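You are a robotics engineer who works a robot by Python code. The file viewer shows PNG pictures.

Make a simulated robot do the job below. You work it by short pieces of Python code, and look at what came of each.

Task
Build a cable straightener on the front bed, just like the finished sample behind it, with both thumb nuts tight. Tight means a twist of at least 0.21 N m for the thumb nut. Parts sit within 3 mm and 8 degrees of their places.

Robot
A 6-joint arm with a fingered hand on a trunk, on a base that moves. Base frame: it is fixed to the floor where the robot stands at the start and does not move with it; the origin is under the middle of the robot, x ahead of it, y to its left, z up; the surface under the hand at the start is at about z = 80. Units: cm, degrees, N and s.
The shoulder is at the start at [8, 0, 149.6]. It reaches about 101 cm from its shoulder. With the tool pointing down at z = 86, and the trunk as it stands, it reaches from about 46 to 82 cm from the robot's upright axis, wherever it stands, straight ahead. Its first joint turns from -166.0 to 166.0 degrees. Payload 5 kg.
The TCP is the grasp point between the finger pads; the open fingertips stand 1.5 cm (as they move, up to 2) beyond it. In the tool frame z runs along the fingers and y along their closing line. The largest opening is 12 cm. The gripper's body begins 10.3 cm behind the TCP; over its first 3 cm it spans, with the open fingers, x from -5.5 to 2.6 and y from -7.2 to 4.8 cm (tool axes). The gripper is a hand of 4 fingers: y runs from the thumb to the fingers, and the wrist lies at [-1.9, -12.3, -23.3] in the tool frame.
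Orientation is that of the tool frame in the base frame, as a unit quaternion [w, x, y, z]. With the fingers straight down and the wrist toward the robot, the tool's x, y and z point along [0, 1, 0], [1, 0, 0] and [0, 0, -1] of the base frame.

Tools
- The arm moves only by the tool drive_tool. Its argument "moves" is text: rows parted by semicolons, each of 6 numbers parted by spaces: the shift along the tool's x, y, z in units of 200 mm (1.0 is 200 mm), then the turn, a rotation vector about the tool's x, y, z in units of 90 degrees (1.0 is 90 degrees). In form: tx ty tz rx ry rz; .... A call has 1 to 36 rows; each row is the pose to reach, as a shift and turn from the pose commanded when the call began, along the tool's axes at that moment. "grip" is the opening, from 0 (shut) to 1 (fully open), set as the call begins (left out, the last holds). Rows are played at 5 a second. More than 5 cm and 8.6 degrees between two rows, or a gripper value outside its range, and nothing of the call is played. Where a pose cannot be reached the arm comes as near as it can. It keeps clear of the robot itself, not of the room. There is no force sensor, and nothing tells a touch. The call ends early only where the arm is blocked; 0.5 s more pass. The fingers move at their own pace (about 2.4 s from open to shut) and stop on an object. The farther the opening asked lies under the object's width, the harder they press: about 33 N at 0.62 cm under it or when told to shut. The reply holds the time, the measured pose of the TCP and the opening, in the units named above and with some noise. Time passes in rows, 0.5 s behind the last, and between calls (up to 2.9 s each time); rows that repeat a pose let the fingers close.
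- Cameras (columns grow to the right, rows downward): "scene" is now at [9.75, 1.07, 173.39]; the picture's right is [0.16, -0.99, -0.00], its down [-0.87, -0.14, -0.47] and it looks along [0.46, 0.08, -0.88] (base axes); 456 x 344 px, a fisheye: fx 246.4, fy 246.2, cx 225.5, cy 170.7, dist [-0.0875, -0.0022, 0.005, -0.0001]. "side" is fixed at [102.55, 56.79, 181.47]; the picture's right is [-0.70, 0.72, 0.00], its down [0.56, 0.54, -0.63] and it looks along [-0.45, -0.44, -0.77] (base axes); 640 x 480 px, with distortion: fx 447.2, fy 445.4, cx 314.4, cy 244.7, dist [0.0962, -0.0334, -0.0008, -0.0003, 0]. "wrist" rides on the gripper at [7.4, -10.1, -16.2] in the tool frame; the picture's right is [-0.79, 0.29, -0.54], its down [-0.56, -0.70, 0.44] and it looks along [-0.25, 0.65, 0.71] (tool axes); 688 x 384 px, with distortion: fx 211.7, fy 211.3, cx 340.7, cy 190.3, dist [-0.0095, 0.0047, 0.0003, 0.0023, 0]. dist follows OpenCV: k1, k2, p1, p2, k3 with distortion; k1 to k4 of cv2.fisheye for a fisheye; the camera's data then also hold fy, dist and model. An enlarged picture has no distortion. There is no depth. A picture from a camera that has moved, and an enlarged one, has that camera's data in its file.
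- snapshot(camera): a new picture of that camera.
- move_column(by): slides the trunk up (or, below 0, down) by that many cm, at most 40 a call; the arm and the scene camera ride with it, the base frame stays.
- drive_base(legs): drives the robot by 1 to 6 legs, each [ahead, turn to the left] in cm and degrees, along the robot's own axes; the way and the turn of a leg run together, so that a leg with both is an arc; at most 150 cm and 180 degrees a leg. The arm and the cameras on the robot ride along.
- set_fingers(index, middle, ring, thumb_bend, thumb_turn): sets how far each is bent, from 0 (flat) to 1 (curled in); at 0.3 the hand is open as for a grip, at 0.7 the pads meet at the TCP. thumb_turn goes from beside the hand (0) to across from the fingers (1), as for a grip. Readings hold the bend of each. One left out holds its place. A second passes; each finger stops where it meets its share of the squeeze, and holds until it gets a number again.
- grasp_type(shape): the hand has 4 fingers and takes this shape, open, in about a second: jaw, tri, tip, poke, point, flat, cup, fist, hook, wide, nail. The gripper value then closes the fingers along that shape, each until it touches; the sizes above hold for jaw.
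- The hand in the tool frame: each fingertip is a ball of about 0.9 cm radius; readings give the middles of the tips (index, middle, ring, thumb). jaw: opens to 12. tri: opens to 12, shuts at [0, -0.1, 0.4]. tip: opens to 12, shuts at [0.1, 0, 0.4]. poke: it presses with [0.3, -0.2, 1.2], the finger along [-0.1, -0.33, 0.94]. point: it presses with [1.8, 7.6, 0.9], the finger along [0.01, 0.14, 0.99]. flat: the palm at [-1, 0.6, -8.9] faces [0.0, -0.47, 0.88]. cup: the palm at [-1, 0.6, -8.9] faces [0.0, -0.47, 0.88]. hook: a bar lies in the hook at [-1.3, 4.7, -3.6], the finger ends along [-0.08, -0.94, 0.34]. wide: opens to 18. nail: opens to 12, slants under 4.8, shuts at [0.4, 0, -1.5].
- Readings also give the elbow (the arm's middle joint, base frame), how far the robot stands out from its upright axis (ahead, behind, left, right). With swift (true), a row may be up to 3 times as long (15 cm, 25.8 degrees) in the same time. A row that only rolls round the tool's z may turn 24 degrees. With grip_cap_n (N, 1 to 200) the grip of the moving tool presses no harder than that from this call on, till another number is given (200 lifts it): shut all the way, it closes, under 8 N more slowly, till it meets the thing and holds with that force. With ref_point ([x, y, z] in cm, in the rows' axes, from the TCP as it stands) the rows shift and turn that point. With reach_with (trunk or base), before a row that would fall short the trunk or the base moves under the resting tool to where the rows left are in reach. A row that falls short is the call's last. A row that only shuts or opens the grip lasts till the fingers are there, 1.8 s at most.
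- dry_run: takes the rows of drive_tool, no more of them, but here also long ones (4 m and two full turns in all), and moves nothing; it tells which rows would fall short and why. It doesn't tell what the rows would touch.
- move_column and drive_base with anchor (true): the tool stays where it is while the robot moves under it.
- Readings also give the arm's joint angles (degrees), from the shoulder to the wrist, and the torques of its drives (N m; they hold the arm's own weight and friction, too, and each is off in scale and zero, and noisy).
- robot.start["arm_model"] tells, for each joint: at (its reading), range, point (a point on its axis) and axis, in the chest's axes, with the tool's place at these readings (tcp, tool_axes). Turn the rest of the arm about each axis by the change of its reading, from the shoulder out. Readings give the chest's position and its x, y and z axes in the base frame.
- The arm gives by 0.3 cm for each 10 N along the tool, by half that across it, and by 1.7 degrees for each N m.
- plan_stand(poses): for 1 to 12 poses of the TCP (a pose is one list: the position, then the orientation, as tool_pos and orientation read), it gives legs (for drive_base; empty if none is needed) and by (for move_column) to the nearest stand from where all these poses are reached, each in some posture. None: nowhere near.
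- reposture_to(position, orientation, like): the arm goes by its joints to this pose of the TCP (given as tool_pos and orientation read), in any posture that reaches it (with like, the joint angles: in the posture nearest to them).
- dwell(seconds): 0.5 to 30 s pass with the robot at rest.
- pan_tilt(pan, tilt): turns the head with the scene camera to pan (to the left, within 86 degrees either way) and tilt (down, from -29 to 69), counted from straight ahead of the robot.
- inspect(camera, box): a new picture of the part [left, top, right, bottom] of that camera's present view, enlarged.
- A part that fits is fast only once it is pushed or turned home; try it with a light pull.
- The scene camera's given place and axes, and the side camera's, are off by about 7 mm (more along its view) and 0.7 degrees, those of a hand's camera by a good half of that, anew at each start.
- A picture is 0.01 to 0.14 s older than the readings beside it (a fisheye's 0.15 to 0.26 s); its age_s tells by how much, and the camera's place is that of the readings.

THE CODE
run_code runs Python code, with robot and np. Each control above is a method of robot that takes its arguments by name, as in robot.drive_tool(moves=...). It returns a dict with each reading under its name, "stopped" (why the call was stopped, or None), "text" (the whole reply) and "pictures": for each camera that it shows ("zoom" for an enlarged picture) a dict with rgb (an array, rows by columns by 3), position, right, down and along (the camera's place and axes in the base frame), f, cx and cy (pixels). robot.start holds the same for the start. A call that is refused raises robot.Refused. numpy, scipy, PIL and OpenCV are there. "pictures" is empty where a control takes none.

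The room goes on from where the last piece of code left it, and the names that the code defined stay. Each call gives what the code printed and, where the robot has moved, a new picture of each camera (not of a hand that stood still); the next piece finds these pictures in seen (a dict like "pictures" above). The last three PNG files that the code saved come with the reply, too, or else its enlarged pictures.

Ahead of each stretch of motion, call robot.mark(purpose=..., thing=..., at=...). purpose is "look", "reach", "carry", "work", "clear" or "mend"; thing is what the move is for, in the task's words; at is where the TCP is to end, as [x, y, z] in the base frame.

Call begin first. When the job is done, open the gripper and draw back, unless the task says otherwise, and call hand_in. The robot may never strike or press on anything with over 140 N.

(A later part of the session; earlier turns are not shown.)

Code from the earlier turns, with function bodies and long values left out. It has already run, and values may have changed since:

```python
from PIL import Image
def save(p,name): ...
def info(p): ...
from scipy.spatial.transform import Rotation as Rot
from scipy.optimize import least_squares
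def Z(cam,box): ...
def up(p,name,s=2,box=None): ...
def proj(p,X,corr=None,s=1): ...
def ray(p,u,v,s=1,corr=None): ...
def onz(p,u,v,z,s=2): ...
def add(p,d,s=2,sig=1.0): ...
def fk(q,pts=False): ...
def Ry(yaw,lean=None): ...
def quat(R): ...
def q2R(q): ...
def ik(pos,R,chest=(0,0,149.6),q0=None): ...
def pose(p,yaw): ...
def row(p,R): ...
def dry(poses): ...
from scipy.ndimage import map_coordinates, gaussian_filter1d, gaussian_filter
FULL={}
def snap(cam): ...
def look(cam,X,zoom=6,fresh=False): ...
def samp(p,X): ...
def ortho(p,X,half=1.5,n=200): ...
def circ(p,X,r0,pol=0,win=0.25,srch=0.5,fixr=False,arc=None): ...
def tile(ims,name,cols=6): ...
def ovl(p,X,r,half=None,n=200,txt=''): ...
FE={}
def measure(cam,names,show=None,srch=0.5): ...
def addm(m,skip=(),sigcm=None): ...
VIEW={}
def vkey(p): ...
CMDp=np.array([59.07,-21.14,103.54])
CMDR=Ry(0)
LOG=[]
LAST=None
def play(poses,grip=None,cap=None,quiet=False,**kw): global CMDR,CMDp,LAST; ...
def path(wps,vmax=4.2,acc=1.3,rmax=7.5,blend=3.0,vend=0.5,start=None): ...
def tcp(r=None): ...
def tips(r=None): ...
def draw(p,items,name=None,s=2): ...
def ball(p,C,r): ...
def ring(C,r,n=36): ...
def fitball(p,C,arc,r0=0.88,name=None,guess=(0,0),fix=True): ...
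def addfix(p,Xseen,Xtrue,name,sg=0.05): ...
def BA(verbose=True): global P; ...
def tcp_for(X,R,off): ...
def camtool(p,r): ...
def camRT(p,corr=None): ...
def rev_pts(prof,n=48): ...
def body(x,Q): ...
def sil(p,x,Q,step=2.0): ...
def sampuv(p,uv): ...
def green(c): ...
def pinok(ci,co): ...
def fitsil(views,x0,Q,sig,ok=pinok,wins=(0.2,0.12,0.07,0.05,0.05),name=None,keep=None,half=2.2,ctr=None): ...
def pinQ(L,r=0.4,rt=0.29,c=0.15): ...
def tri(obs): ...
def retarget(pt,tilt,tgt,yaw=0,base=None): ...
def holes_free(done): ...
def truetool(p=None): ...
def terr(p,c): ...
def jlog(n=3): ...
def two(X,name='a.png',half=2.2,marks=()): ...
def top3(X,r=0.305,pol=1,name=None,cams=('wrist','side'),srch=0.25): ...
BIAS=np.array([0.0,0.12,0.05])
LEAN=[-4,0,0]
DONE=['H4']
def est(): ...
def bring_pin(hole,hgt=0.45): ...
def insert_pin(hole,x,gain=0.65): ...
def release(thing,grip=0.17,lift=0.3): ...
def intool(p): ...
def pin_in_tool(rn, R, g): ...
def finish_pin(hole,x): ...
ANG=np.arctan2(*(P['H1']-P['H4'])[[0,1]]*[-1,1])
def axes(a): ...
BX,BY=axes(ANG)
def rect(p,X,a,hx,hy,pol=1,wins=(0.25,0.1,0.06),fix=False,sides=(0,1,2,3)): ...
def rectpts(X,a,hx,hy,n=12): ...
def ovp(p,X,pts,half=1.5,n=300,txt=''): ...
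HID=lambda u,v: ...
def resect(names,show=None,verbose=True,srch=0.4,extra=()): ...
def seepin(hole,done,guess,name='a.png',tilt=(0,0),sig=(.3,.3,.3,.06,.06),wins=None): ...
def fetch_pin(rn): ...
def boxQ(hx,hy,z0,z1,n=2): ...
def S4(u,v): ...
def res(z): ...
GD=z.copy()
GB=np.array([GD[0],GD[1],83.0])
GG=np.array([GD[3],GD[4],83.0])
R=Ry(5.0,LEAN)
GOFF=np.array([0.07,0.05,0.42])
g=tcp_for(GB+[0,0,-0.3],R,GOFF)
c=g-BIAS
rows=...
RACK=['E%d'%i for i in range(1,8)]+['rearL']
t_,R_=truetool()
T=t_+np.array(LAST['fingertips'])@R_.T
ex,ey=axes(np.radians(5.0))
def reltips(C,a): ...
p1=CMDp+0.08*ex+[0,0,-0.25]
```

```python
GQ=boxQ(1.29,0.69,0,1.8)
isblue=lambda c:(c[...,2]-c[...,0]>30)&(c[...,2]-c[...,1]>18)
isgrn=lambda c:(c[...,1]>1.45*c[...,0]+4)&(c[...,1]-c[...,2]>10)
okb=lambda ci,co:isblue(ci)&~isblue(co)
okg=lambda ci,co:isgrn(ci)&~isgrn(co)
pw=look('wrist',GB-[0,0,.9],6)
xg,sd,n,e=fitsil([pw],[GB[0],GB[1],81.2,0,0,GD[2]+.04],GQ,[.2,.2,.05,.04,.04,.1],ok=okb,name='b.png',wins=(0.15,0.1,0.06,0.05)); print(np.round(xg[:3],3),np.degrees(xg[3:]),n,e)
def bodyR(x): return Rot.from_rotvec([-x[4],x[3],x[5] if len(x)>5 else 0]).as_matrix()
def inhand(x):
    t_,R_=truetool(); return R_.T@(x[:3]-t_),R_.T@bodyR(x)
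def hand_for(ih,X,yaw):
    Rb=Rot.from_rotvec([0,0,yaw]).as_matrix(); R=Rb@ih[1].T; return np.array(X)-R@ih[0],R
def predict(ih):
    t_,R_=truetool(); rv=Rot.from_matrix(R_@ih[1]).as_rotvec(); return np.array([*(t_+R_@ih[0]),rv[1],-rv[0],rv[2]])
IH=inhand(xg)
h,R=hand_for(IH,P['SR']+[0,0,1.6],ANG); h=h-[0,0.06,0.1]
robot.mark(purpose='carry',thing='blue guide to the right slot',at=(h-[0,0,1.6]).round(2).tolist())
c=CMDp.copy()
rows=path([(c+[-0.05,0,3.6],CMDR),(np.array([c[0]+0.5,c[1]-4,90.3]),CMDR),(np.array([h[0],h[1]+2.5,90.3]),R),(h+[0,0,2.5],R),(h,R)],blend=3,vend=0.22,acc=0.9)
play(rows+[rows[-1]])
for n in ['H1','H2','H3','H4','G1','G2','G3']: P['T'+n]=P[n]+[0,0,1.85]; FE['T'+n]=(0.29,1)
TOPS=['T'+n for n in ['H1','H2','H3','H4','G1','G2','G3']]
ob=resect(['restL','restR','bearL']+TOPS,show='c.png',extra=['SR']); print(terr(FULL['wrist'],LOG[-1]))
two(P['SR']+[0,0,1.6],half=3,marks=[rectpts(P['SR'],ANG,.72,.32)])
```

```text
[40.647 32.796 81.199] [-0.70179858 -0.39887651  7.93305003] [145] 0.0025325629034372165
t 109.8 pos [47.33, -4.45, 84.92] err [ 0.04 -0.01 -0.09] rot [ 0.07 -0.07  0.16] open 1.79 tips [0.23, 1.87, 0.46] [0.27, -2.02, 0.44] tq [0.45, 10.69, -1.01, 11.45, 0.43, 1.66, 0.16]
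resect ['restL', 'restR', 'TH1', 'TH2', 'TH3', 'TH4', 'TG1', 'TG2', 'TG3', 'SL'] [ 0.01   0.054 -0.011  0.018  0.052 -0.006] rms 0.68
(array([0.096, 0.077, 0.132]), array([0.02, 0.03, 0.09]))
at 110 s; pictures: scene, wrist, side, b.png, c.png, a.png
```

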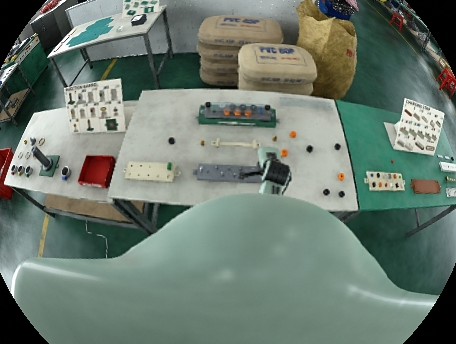

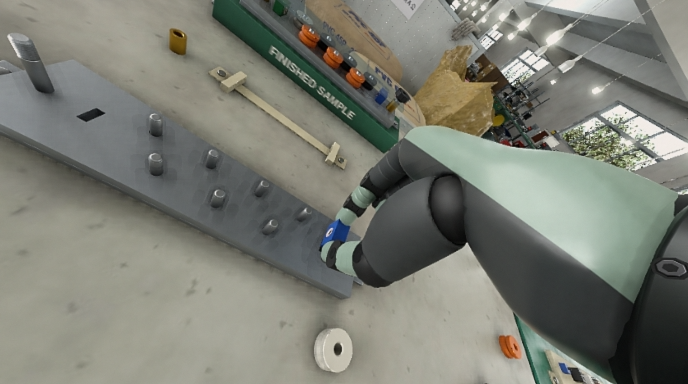

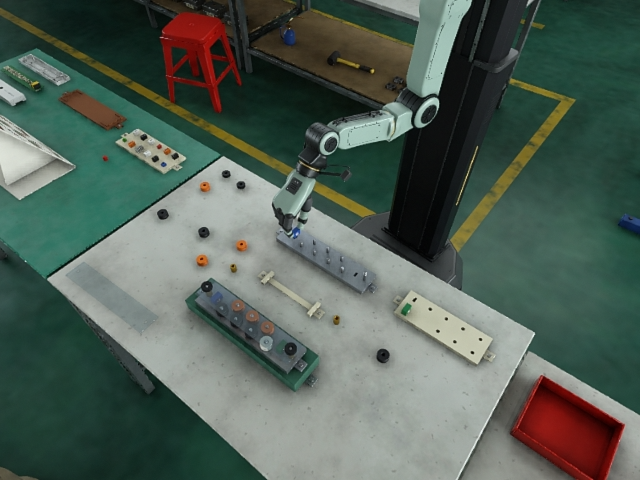

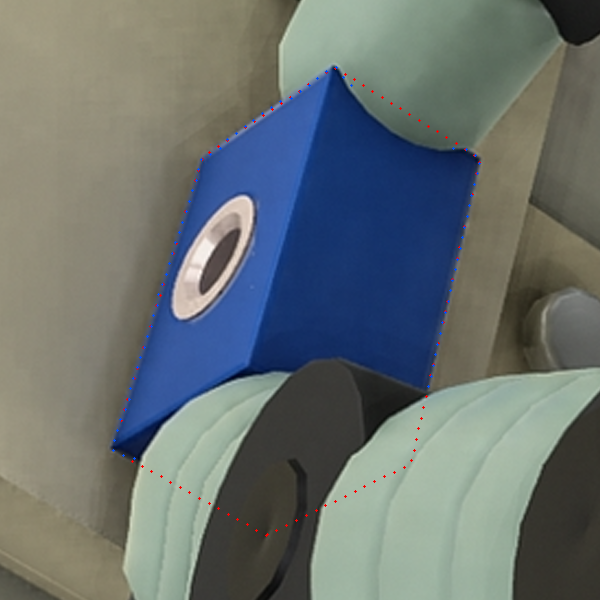

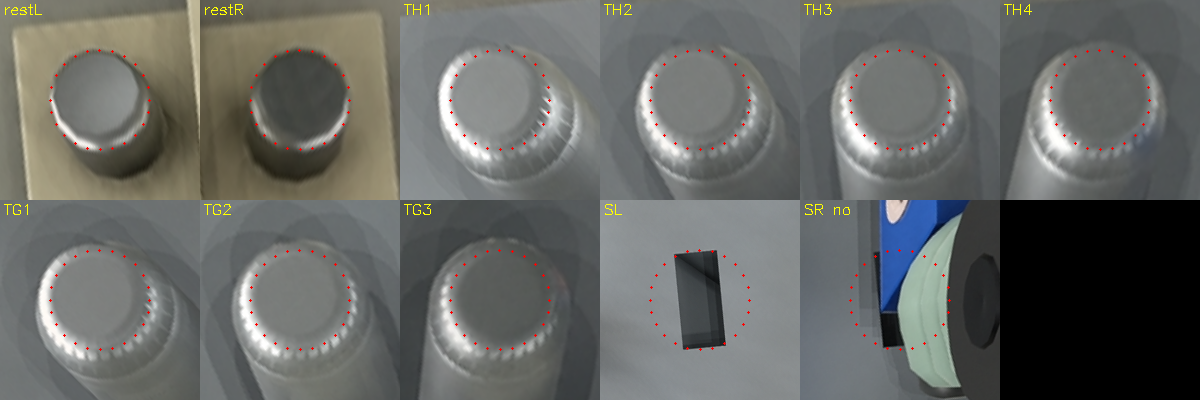

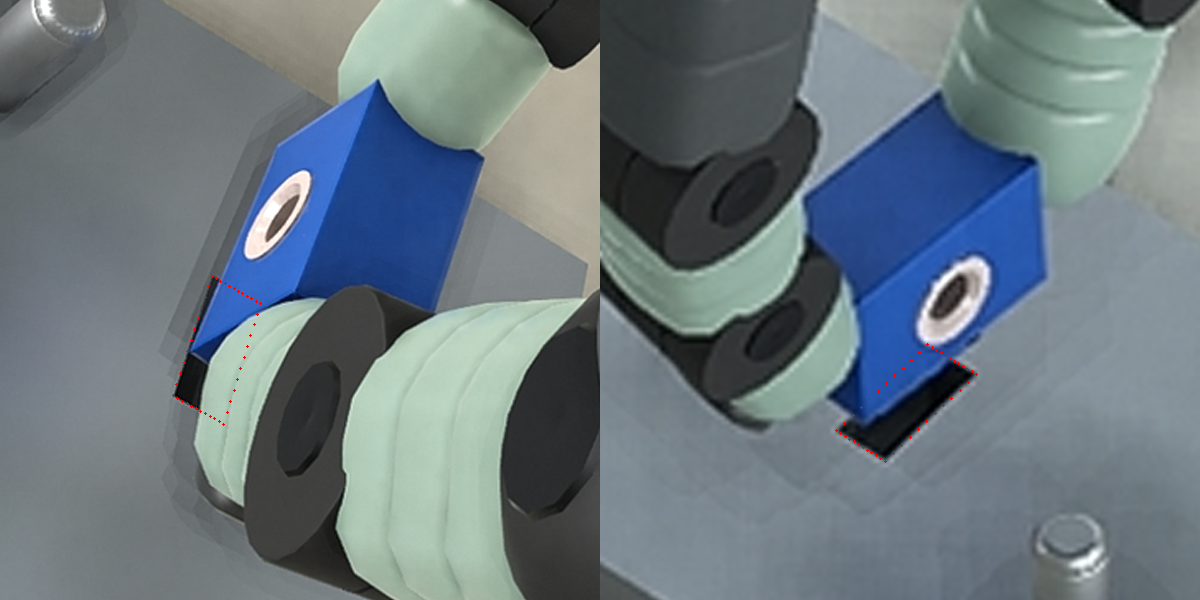

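```python
def seeguide(slot,x0,ok,name='a.png',sig=(.3,.3,.3,.06,.06,.12),wins=(0.3,0.2,0.1,0.06,0.05)):
    C=x0[:3]+[0,0,0.9]; pw=look('wrist',C,6); ps=look('side',C,6)
    x,sd,n,e=fitsil([pw,ps],x0,GQ,sig,ok=ok,name=name,wins=wins,half=2.6)
    d=x[:3]-P[slot]; tg=body(x,np.array([[0,0,-0.8]]))[0]-P[slot]
    print(slot,'base',np.round([d@BX,d@BY,d[2]],3),'tongue',np.round([tg@BX,tg@BY],3),'tilt',np.round(np.degrees(x[3:5]),1),'yaw err',round(np.degrees(x[5]-ANG),1),n,round(e,4),np.round(sd,3)); return x
xg=seeguide('SR',predict(IH),okb)
ps=look('side',xg[:3],6); c=proj(ps,xg[:3]).astype(int); up(ps,'b.png',8,box=[c[0]-60,c[1]-60,c[0]+60,c[1]+50])
p=look('side',GB-[0,0,1.8],6); X,a,hx,hy,e=rect(p,np.array([GB[0],GB[1],81.23]),ANG,.75,.35); print(X,np.degrees(a),hx,hy,e); Image.fromarray(ovp(p,X,rectpts(X,a,hx,hy))).save('c.png')
```

```text
SR base [0.116 0.185 1.587] tongue [0.116 0.21 ] tilt [ 0.2 -1.8] yaw err -4.8 [138, 135] 0.0068 [0.009 0.006 0.01  0.011 0.005 0.006]
[40.66971873 32.81666157 81.23      ] 5.449702719292131 0.7477389230262697 0.35287000904142507 0.0008411174186296333
at 110 s; pictures: a.png, b.png, c.png
```

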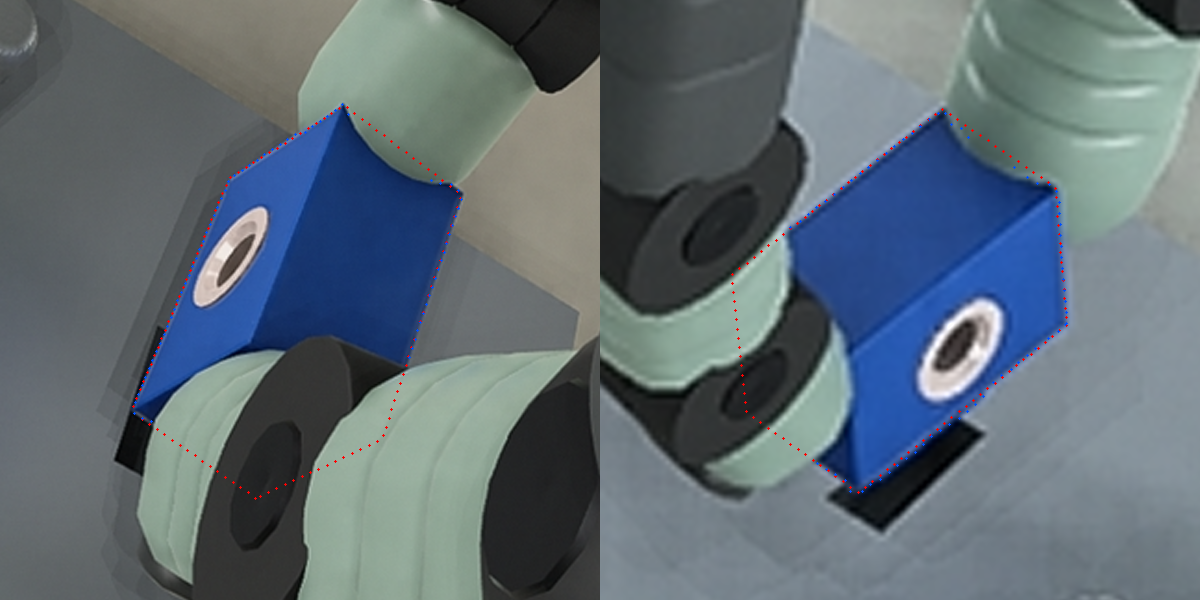

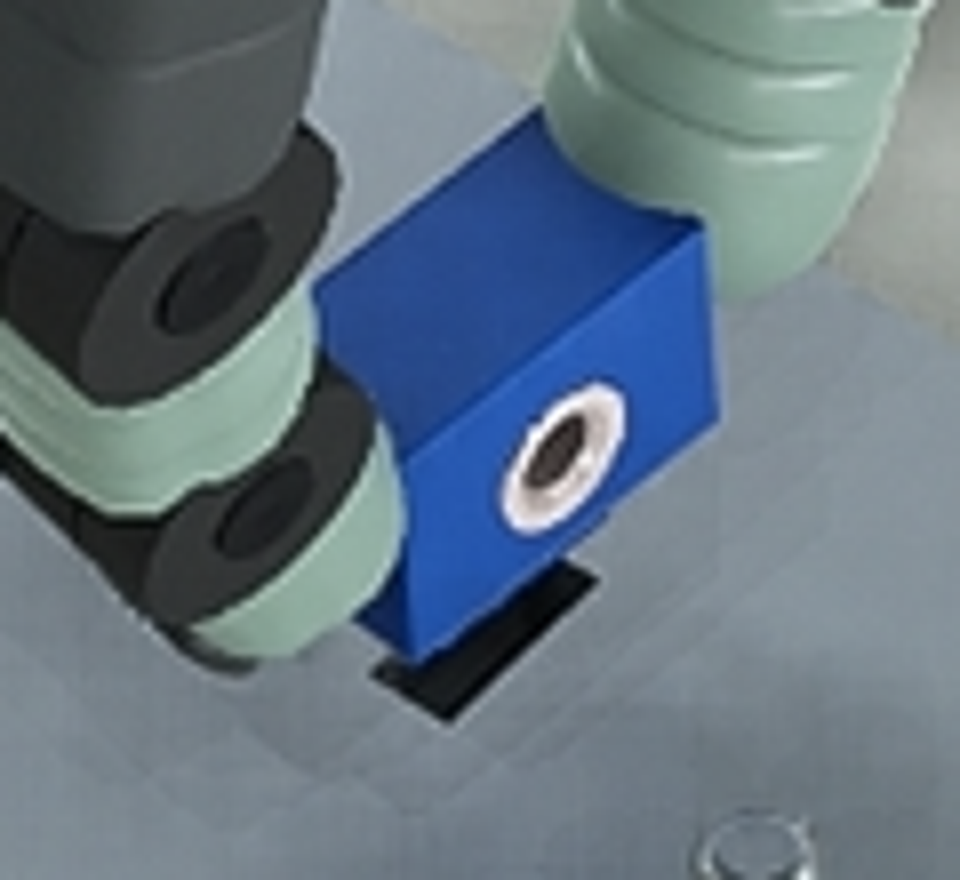

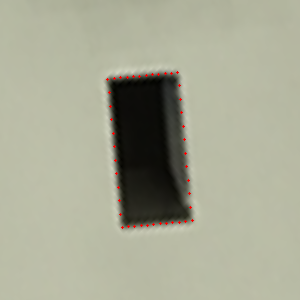

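```python
def interp(p0,R0,p1,R1,us):
    rv=Rot.from_matrix(R1@R0.T).as_rotvec()
    return [(p0+(p1-p0)*u,Rot.from_rotvec(rv*u).as_matrix()@R0) for u in us]
def square(slot,xg,h,gain=0.85):
    tgt=P[slot]+[0,0,h]; tgt=tgt+(1-gain)*np.array([*(xg[:2]-tgt[:2]),0])
    p1,R1=retarget(xg[:3],xg[3:5],tgt,yaw=ANG-xg[5])
    play(interp(CMDp.copy(),CMDR,p1,R1,[0.4,0.8,0.97,1,1]))
IH=inhand(xg)
square('SR',xg,1.15)
ob=resect(['restL','restR','bearL']+TOPS); print(terr(FULL['wrist'],LOG[-1]))
xg=seeguide('SR',predict(IH),okb,wins=(0.15,0.1,0.06,0.05))
```

```text
t 110.9 pos [47.15, -4.52, 84.84] err [-0.08  0.05  0.26] rot [0.04 0.03 0.27] open 1.75 tips [0.23, 1.87, 0.46] [0.21, -2.05, 0.42] tq [1.72, 10.43, -1.55, 10.5, 0.68, 1.67, 0.18]
resect ['restL', 'restR', 'bearL', 'TH1', 'TH2', 'TH3', 'TH4', 'TG1', 'TG2', 'TG3', 'SL'] [ 0.007 -0.015 -0.107  0.077  0.153 -0.029] rms 1.02
(array([-0.009,  0.074,  0.209]), array([ 0.03, -0.03,  0.13]))
SR base [-0.084  0.002  1.233] tongue [-0.085 -0.002] tilt [0.1 0.3] yaw err 0.4 [135, 119] 0.0064 [0.011 0.007 0.012 0.014 0.005 0.007]
at 111 s; pictures: scene, wrist, side, a.png
```

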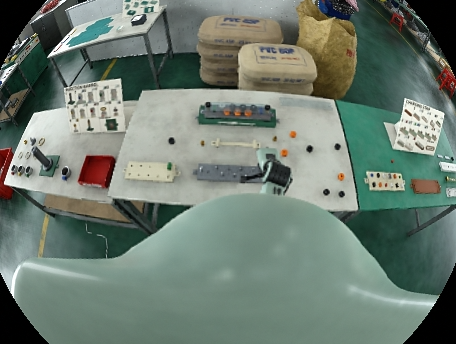

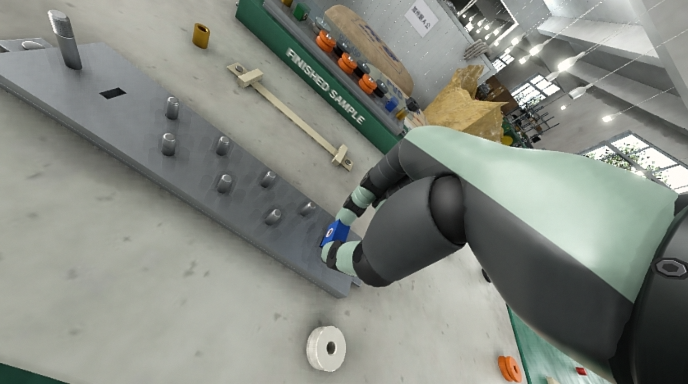

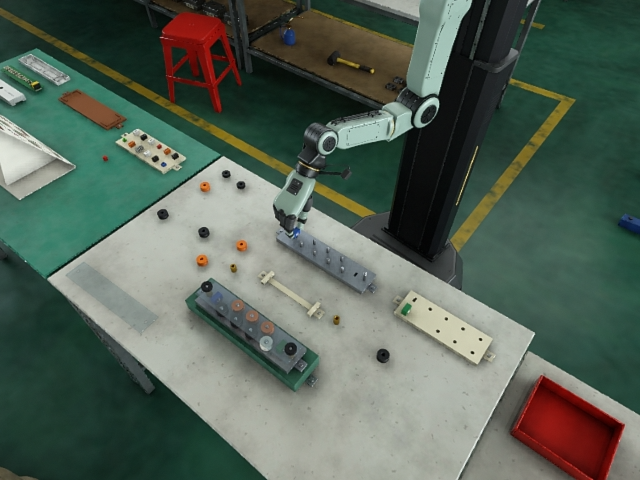

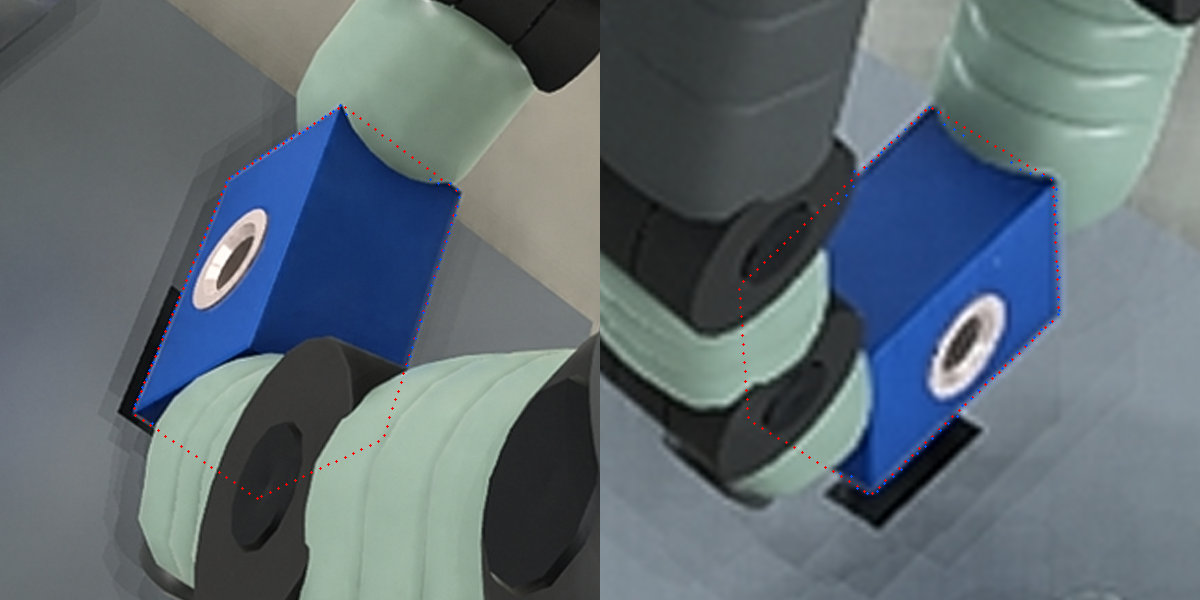

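```python
robot.mark(purpose='work',thing='push the blue guide into its slot',at=(CMDp-[0,0,1.2]).round(2).tolist())
IH=inhand(xg); c=CMDp+0.055*BX; h=xg[2]-P['SR'][2]
play([(c+[0,0,z-h],CMDR) for z in [1.05,0.85,0.65,0.45]])
ob=resect(['restL','restR','bearL']+TOPS); print(terr(FULL['wrist'],LOG[-1]))
xg=seeguide('SR',predict(IH),okb,wins=(0.15,0.1,0.06,0.05))
```

```text
t 112.0 pos [47.24, -4.52, 84.31] err [-0.04  0.04  0.51] rot [ 0.06 -0.13  0.03] open 1.79 tips [0.23, 1.87, 0.46] [0.18, -2.08, 0.31] tq [0.9, 9.2, -0.68, 8.74, 0.17, 0.84, 0.04]
resect ['restL', 'restR', 'bearL', 'TH1', 'TH2', 'TH3', 'TH4', 'TG1', 'TG2', 'TG3', 'SL'] [-0.057 -0.023 -0.124  0.02   0.042 -0.017] rms 1.04
(array([-0.032,  0.063,  0.444]), array([ 0.08, -0.18,  0.06]))
SR base [-0.036 -0.035  0.734] tongue [-0.039 -0.035] tilt [0.2 0. ] yaw err 1.9 [140, 120] 0.0048 [0.009 0.006 0.01  0.012 0.005 0.006]
at 112 s; pictures: scene, wrist, side, a.png
```

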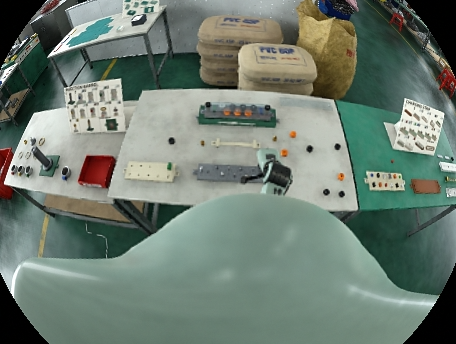

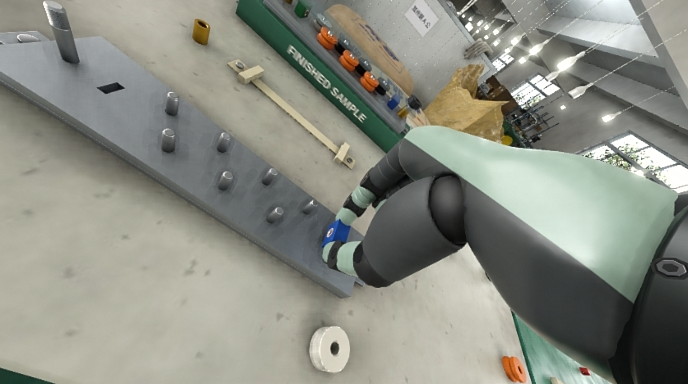

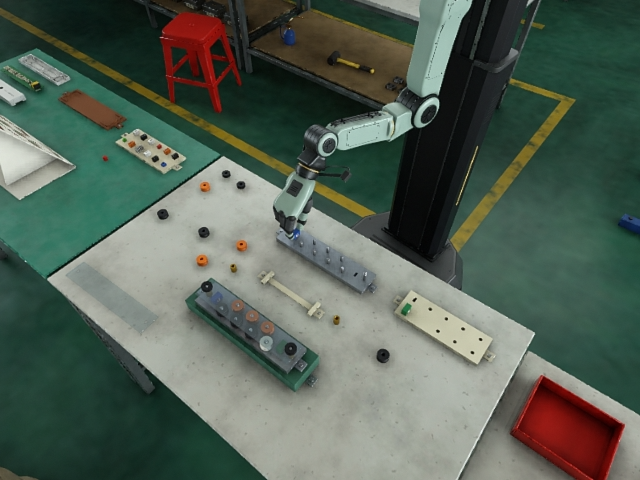

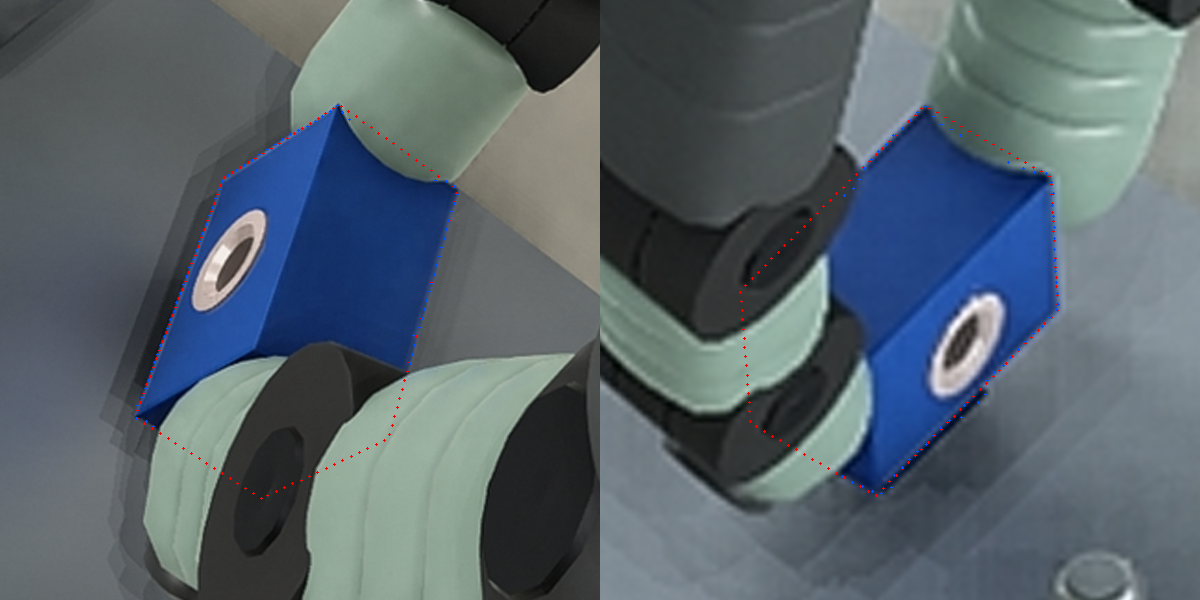

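```python
IH=inhand(xg)
p1,R1=retarget(xg[:3],[0,0],xg[:3]+0.035*BX+0.035*BY,yaw=np.radians(-1.8),base=(CMDp+[0,0,0.17],CMDR))
play(interp(CMDp.copy(),CMDR,p1,R1,[0.5,1,1]))
ob=resect(['restL','restR','bearL']+TOPS); print(terr(FULL['wrist'],LOG[-1]))
xg=seeguide('SR',predict(IH),okb,wins=(0.15,0.1,0.06,0.05))
```

```text
t 112.6 pos [47.25, -4.49, 84.03] err [-0.05  0.03  0.06] rot [ 0.28  0.01 -0.03] open 1.79 tips [0.23, 1.87, 0.46] [0.18, -2.08, 0.31] tq [0.27, 10.71, -1.4, 10.25, 0.33, 1.65, 0.11]
resect ['restL', 'restR', 'bearL', 'TH1', 'TH2', 'TH3', 'TH4', 'TG1', 'TG2', 'TG3', 'SL'] [-0.11   0.087 -0.014  0.115  0.054 -0.143] rms 1.11
(array([-0.024,  0.036,  0.088]), array([ 0.16, -0.08,  0.06]))
SR base [ 0.012 -0.025  0.493] tongue [ 0.001 -0.016] tilt [ 0.8 -0.6] yaw err -0.1 [142, 125] 0.0067 [0.01  0.006 0.009 0.012 0.005 0.007]
at 113 s; pictures: scene, wrist, side, a.png
```

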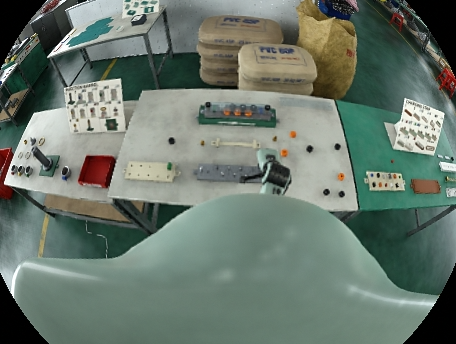

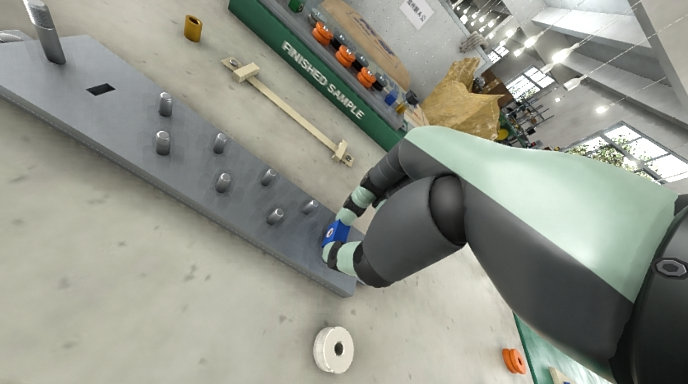

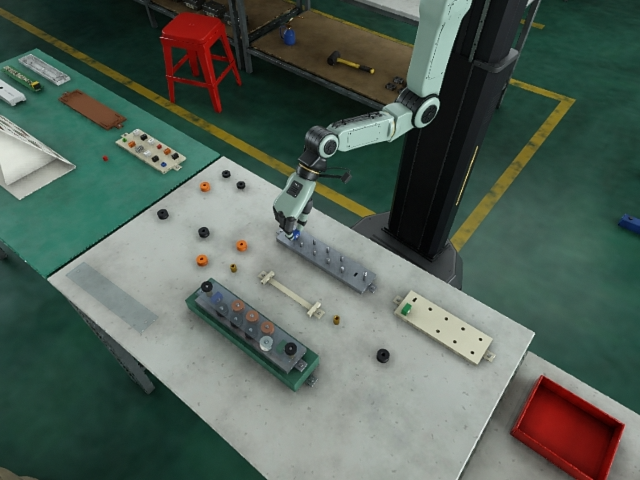

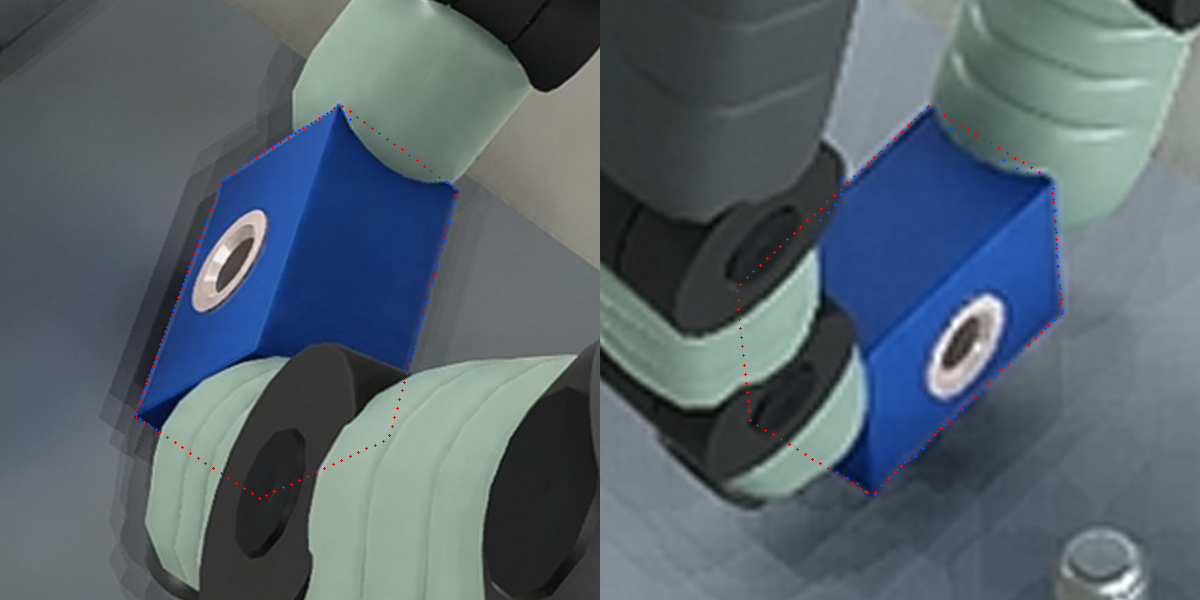

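```python
IH=inhand(xg); c=CMDp.copy()
play([(c+[0,0,-z],CMDR) for z in [0.25,0.55,0.85,0.9]])
ob=resect(['restL','restR','bearL']+TOPS); print(terr(FULL['wrist'],LOG[-1]))
xg=seeguide('SR',predict(IH),okb,wins=(0.15,0.1,0.06,0.05))
```

```text
t 113.6 pos [47.19, -4.51, 83.42] err [-0.11  0.01  0.35] rot [ 0.29 -0.31  0.14] open 1.81 tips [0.23, 1.87, 0.46] [0.18, -2.08, 0.31] tq [0.71, 8.54, -1.2, 7.46, 0.09, 1.3, -0.02]
resect ['restL', 'restR', 'TH1', 'TH2', 'TH3', 'TH4', 'TG1', 'TG3', 'SL'] [-0.078 -0.013 -0.148  0.01   0.019 -0.011] rms 3.58
(array([-0.021,  0.057,  0.441]), array([ 0.25, -0.32,  0.01]))
SR base [-0.007  0.02   0.009] tongue [-0.018  0.028] tilt [ 0.8 -0.5] yaw err -0.2 [137, 110] 0.0061 [0.014 0.006 0.01  0.015 0.005 0.008]
at 114 s; pictures: scene, wrist, side, a.png
```

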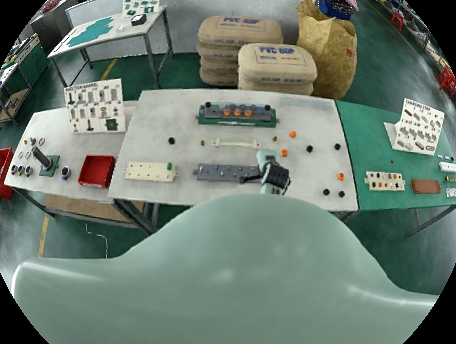

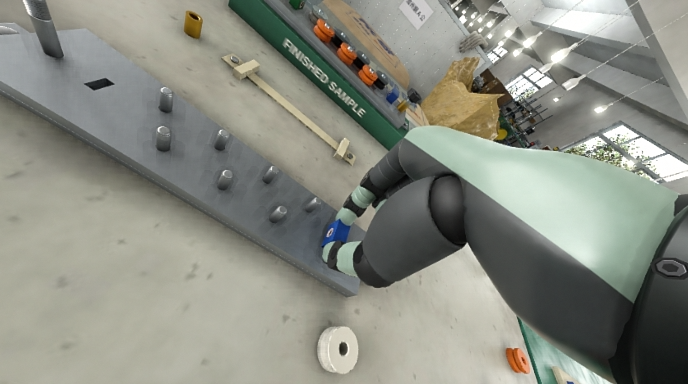

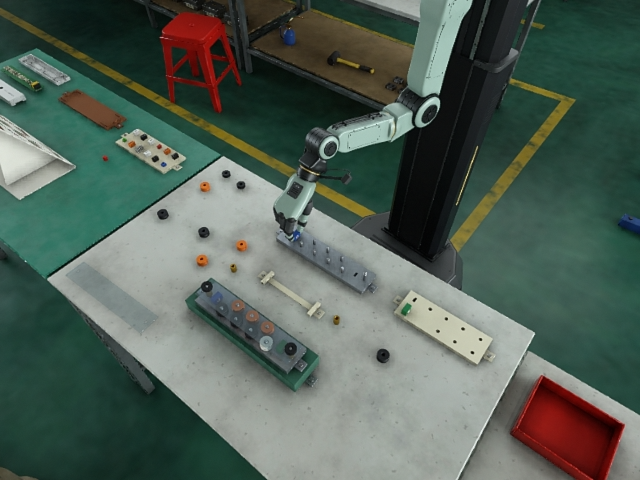

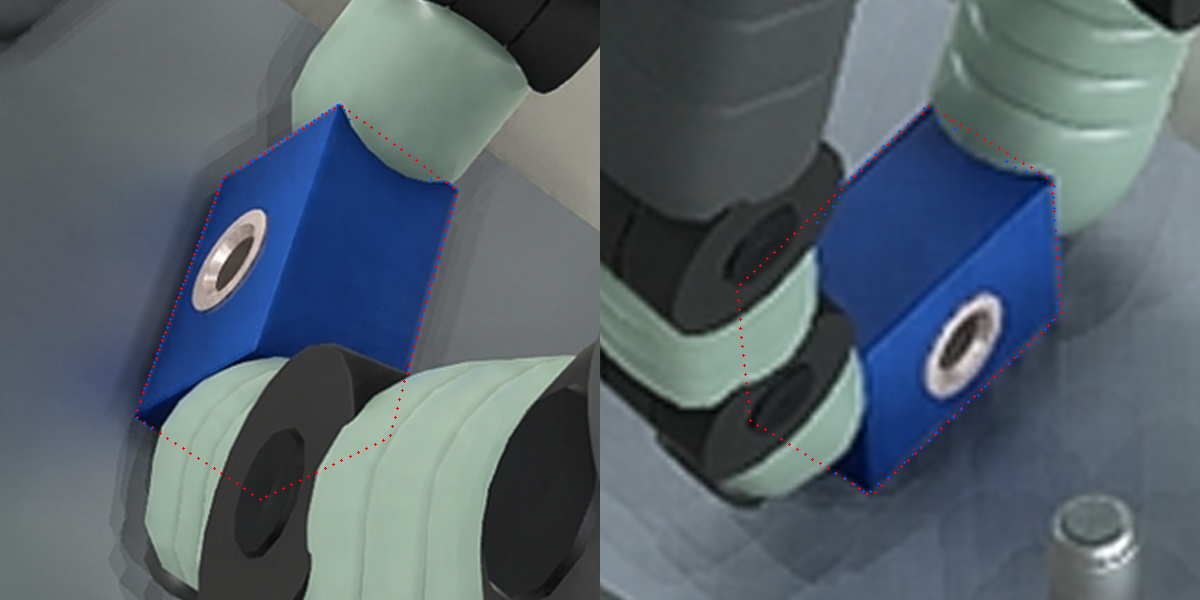

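```python
release('blue guide',grip=0.29,lift=0.35); SLOTS=['SL']
R=Ry(5.2,LEAN); g=tcp_for(GG+[0,0,-0.5],R,[0.1,-0.05,0.42]); c=g-[0.03,0.05,0.12]
robot.mark(purpose='reach',thing='green guide in the rack',at=g.round(2).tolist())
rows=path([(np.array([CMDp[0],CMDp[1],87]),CMDR),(np.array([CMDp[0]-0.5,CMDp[1]+6,89.3]),CMDR),(np.array([c[0],c[1]-4,89.3]),R),(c+[0,0,2.5],R),(c,R)],blend=3.5,vend=0.2,acc=0.9)
play(rows)
ob=resect(RACK); print(terr(FULL['wrist'],LOG[-1])); rt=reltips(GG,GD[5]); print(rt)
m=(rt[0]+rt[1])/2
if abs(m[1])<0.25 and abs(m[0])<0.35 and -0.8<m[2]<-0.2:
    play([(CMDp,CMDR)],grip=0,cap=15)
    ob=resect(RACK); print(reltips(GG,GD[5]))
    pw=look('wrist',GG-[0,0,.9],6)
    xg,sd,n,e=fitsil([pw],[GG[0],GG[1],81.2,0,0,GD[5]],GQ,[.2,.2,.05,.04,.04,.1],ok=okg,name='b.png',wins=(0.15,0.1,0.06,0.05)); print(np.round(xg[:3],3),np.degrees(xg[3:]),n,e)
    IH=inhand(xg)
    h,R=hand_for(IH,P['SL']+[0,0,1.35],ANG); R=Ry(5.5,LEAN); h=P['SL']+[0,0,1.35]-R@IH[0]-[0,0.06,0.12]
    robot.mark(purpose='carry',thing='green guide to the left slot',at=(h-[0,0,1.3]).round(2).tolist())
    c=CMDp.copy()
    rows=path([(c+[0,0,3.6],CMDR),(np.array([c[0],c[1]-4,89.8]),CMDR),(np.array([h[0],h[1],89.8]),R),(h,R)],blend=1.8,vend=0.22,acc=0.9)
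    print([np.round(p,1) for p,_ in rows if 16.5<p[1]<23])
    play(rows+[rows[-1]])
    ob=resect(['restL','restR','bearL','rearR']+RACK,show='c.png'); print(terr(FULL['wrist'],LOG[-1]))
    xg=seeguide('SL',predict(IH),okg)
```

```text
t 118.1 pos [45.06, 33.11, 83.02] err [0.08 0.03 0.22] rot [ 0.06  0.03 -0.01] open 3.56 tips [0.11, 2.62, 0.48] [-0.01, -2.8, 0.28] tq [1.44, 15.41, -1.35, 10.97, -0.61, 1.34, 0.13]
resect ['E1', 'E2', 'E3', 'E4', 'E5', 'E6', 'E7', 'SL'] [ 0.029 -0.052  0.073 -0.013 -0.004  0.154] rms 0.42
(array([ 0.059, -0.01 ,  0.235]), array([ 0.02,  0.08, -0.32]))
[array([ 2.69, -0.06, -0.26]), array([-2.73, -0.16, -0.43])]
t 119.6 pos [45.05, 33.08, 83.04] err [ 0.07 -0.    0.24] rot [ 0.06  0.03 -0.01] open 2.28 tips [0.2, 1.76, 0.45] [0.0, -2.1, 0.35] tq [0.53, 15.66, -1.01, 11.16, -0.65, 1.35, 0.0]
resect ['E1', 'E2', 'E3', 'E4', 'E5', 'E6', 'E7', 'rearL'] [ 0.008 -0.072  0.1    0.015  0.015 -0.023] rms 0.81
[array([ 1.86,  0.02, -0.27]), array([-2.  , -0.18, -0.44])]
[45.145 33.219 81.205] [ 0.29763471 -0.48119543  7.56881678] [149] 0.004288356760098193
[array([45.1, 22.9, 89.8]), array([45.2, 19.2, 89.8]), array([45.3, 16.7, 88.8]), array([45.3, 16.6, 86.7]), array([45.3, 16.6, 85.3]), array([45.3, 16.6, 84.7])]
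t 122.5 pos [45.24, 16.71, 85.03] err [-0.04  0.14  0.3 ] rot [0.04 0.19 0.02] open 2.23 tips [0.2, 1.76, 0.45] [0.0, -2.1, 0.35] tq [0.78, 10.26, -1.32, 10.66, -0.34, 1.59, 0.13]
resect ['bearL', 'rearR', 'E1', 'E5'] [ 0.053 -0.08   0.013 -0.018  0.009  0.11 ] rms 1.01
(array([-0.026,  0.119,  0.262]), array([ 0.13,  0.24, -0.02]))
SL base [-0.05   0.097  1.535] tongue [-0.049  0.11 ] tilt [-0. -1.] yaw err 2.3 [153, 80] 0.0082 [0.012 0.007 0.011 0.014 0.006 0.006]
at 123 s; pictures: scene, wrist, side, b.png, c.png, a.png
```

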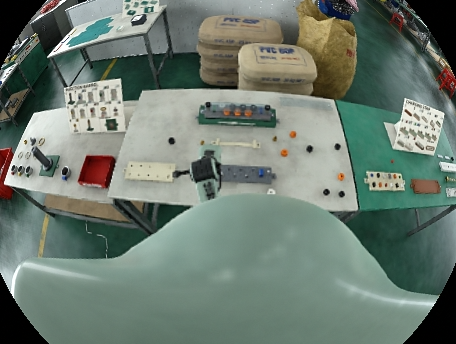

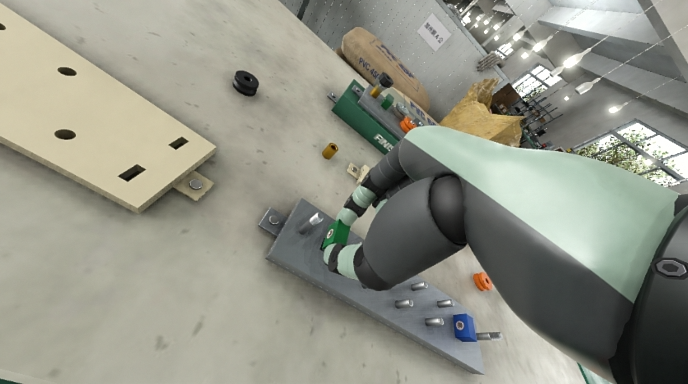

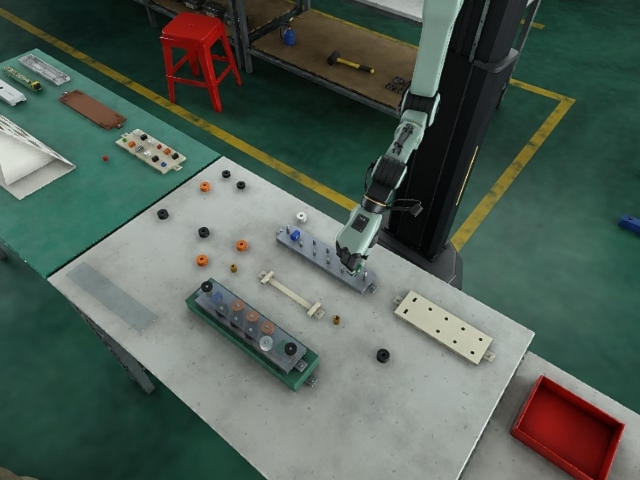

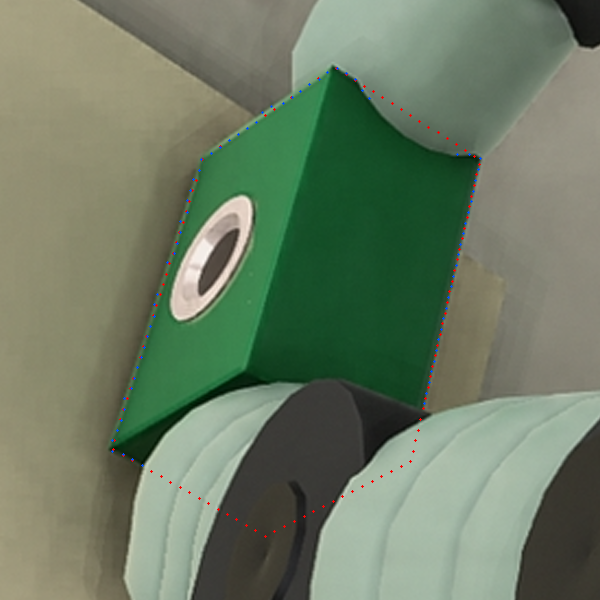

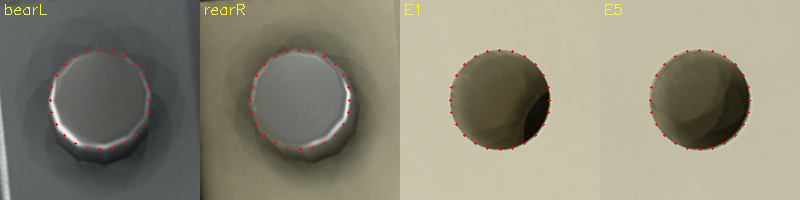

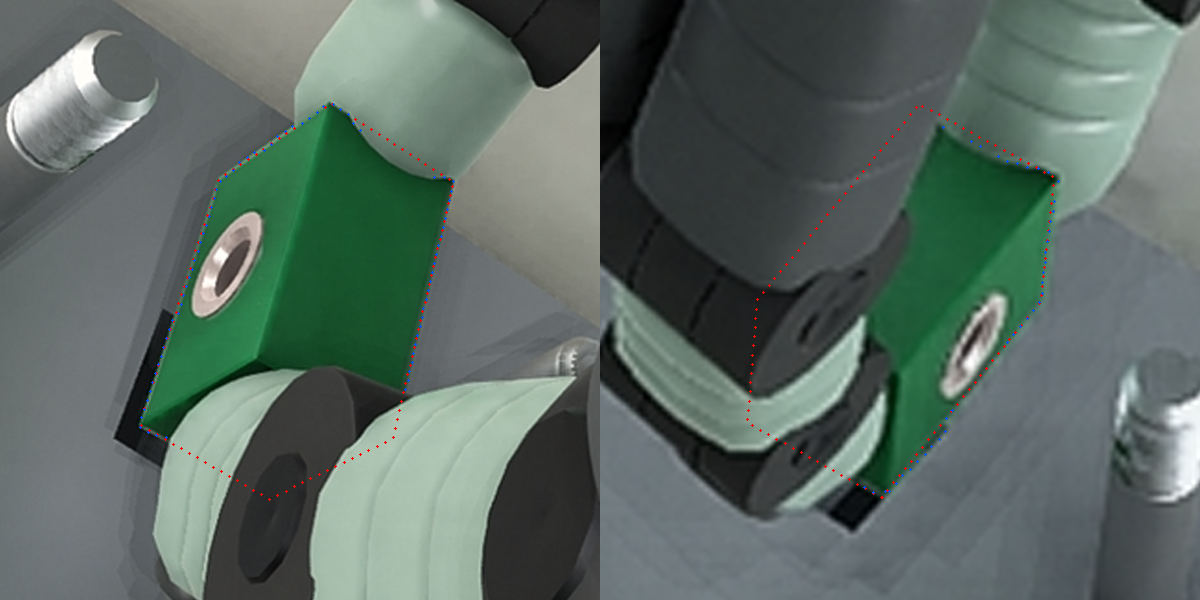

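```python
def slotfix(slot):
    """shift the hand camera's fit so that the visible edges of the slot lie where they should"""
    p=look('wrist',P[slot],6); C=P[slot]; A=[];B=[]
    for n,t,h,l in [(BX,BY,.72,.32),(-BX,BY,.72,.32),(BY,BX,.32,.72)]:
        for s in np.linspace(-l+.06,l-.06,int(l*30)):
            o=np.arange(-.15,.15,.005); S=gaussian_filter1d(samp(p,C+s*t+(h+o[:,None])*n),2,axis=0); g=np.diff(S.mean(1)); j=np.argmax(g)
            if 10<j<48:
                ci=S[j-9];co=S[j+10]
                if ci.mean()<50 and np.ptp(ci)<12 and 60<co.mean()<170 and np.ptp(co)<18: A.append(n[:2]); B.append(o[j]+.0025)
    if len(B)<4: print('slot not seen'); return
    A=np.array(A);B=np.array(B); d=least_squares(lambda d:np.r_[A@d-B,d*0.1],[0,0],loss='cauchy',f_scale=.01).x
    R,_=camRT(p,np.zeros(6)); k=vkey(p); VIEW[k]=VIEW.get(k,np.zeros(6))-np.r_[R.T@[d[0],d[1],0],0,0,0]; print('slot edges',len(B),np.round(d,3))
slotfix('SL'); xg=seeguide('SL',xg,okg,wins=(0.1,0.06,0.05))
IH=inhand(xg); square('SL',xg,1.0,gain=0.8)
ob=resect(['bearL','rearR']+RACK); slotfix('SL'); print(terr(FULL['wrist'],LOG[-1]))
xg=seeguide('SL',predict(IH),okg,wins=(0.15,0.1,0.06,0.05))
```

```text
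slot edges 31 [-0.005 -0.01 ]
SL base [-0.037  0.105  1.535] tongue [-0.03   0.118] tilt [-0.4 -0.9] yaw err 2.6 [152, 82] 0.0076 [0.013 0.007 0.011 0.015 0.006 0.006]
t 123.7 pos [45.41, 16.55, 84.33] err [0.09 0.03 0.13] rot [-0.01  0.08  0.2 ] open 2.23 tips [0.2, 1.76, 0.45] [0.07, -2.11, 0.3] tq [1.61, 11.08, -0.27, 10.58, -0.29, 1.43, 0.06]
resect ['bearL', 'rearR', 'E1', 'E5'] [-0.002  0.134 -0.23  -0.039 -0.023  0.068] rms 1.06
slot not seen
(array([-0.029,  0.061,  0.057]), array([-0.  ,  0.05, -0.1 ]))
SL base [-0.04  -0.025  0.797] tongue [-0.047 -0.028] tilt [0.4 0.2] yaw err -1.6 [151, 92] 0.006 [0.011 0.005 0.011 0.013 0.005 0.006]
at 124 s; pictures: scene, wrist, side, a.png
```

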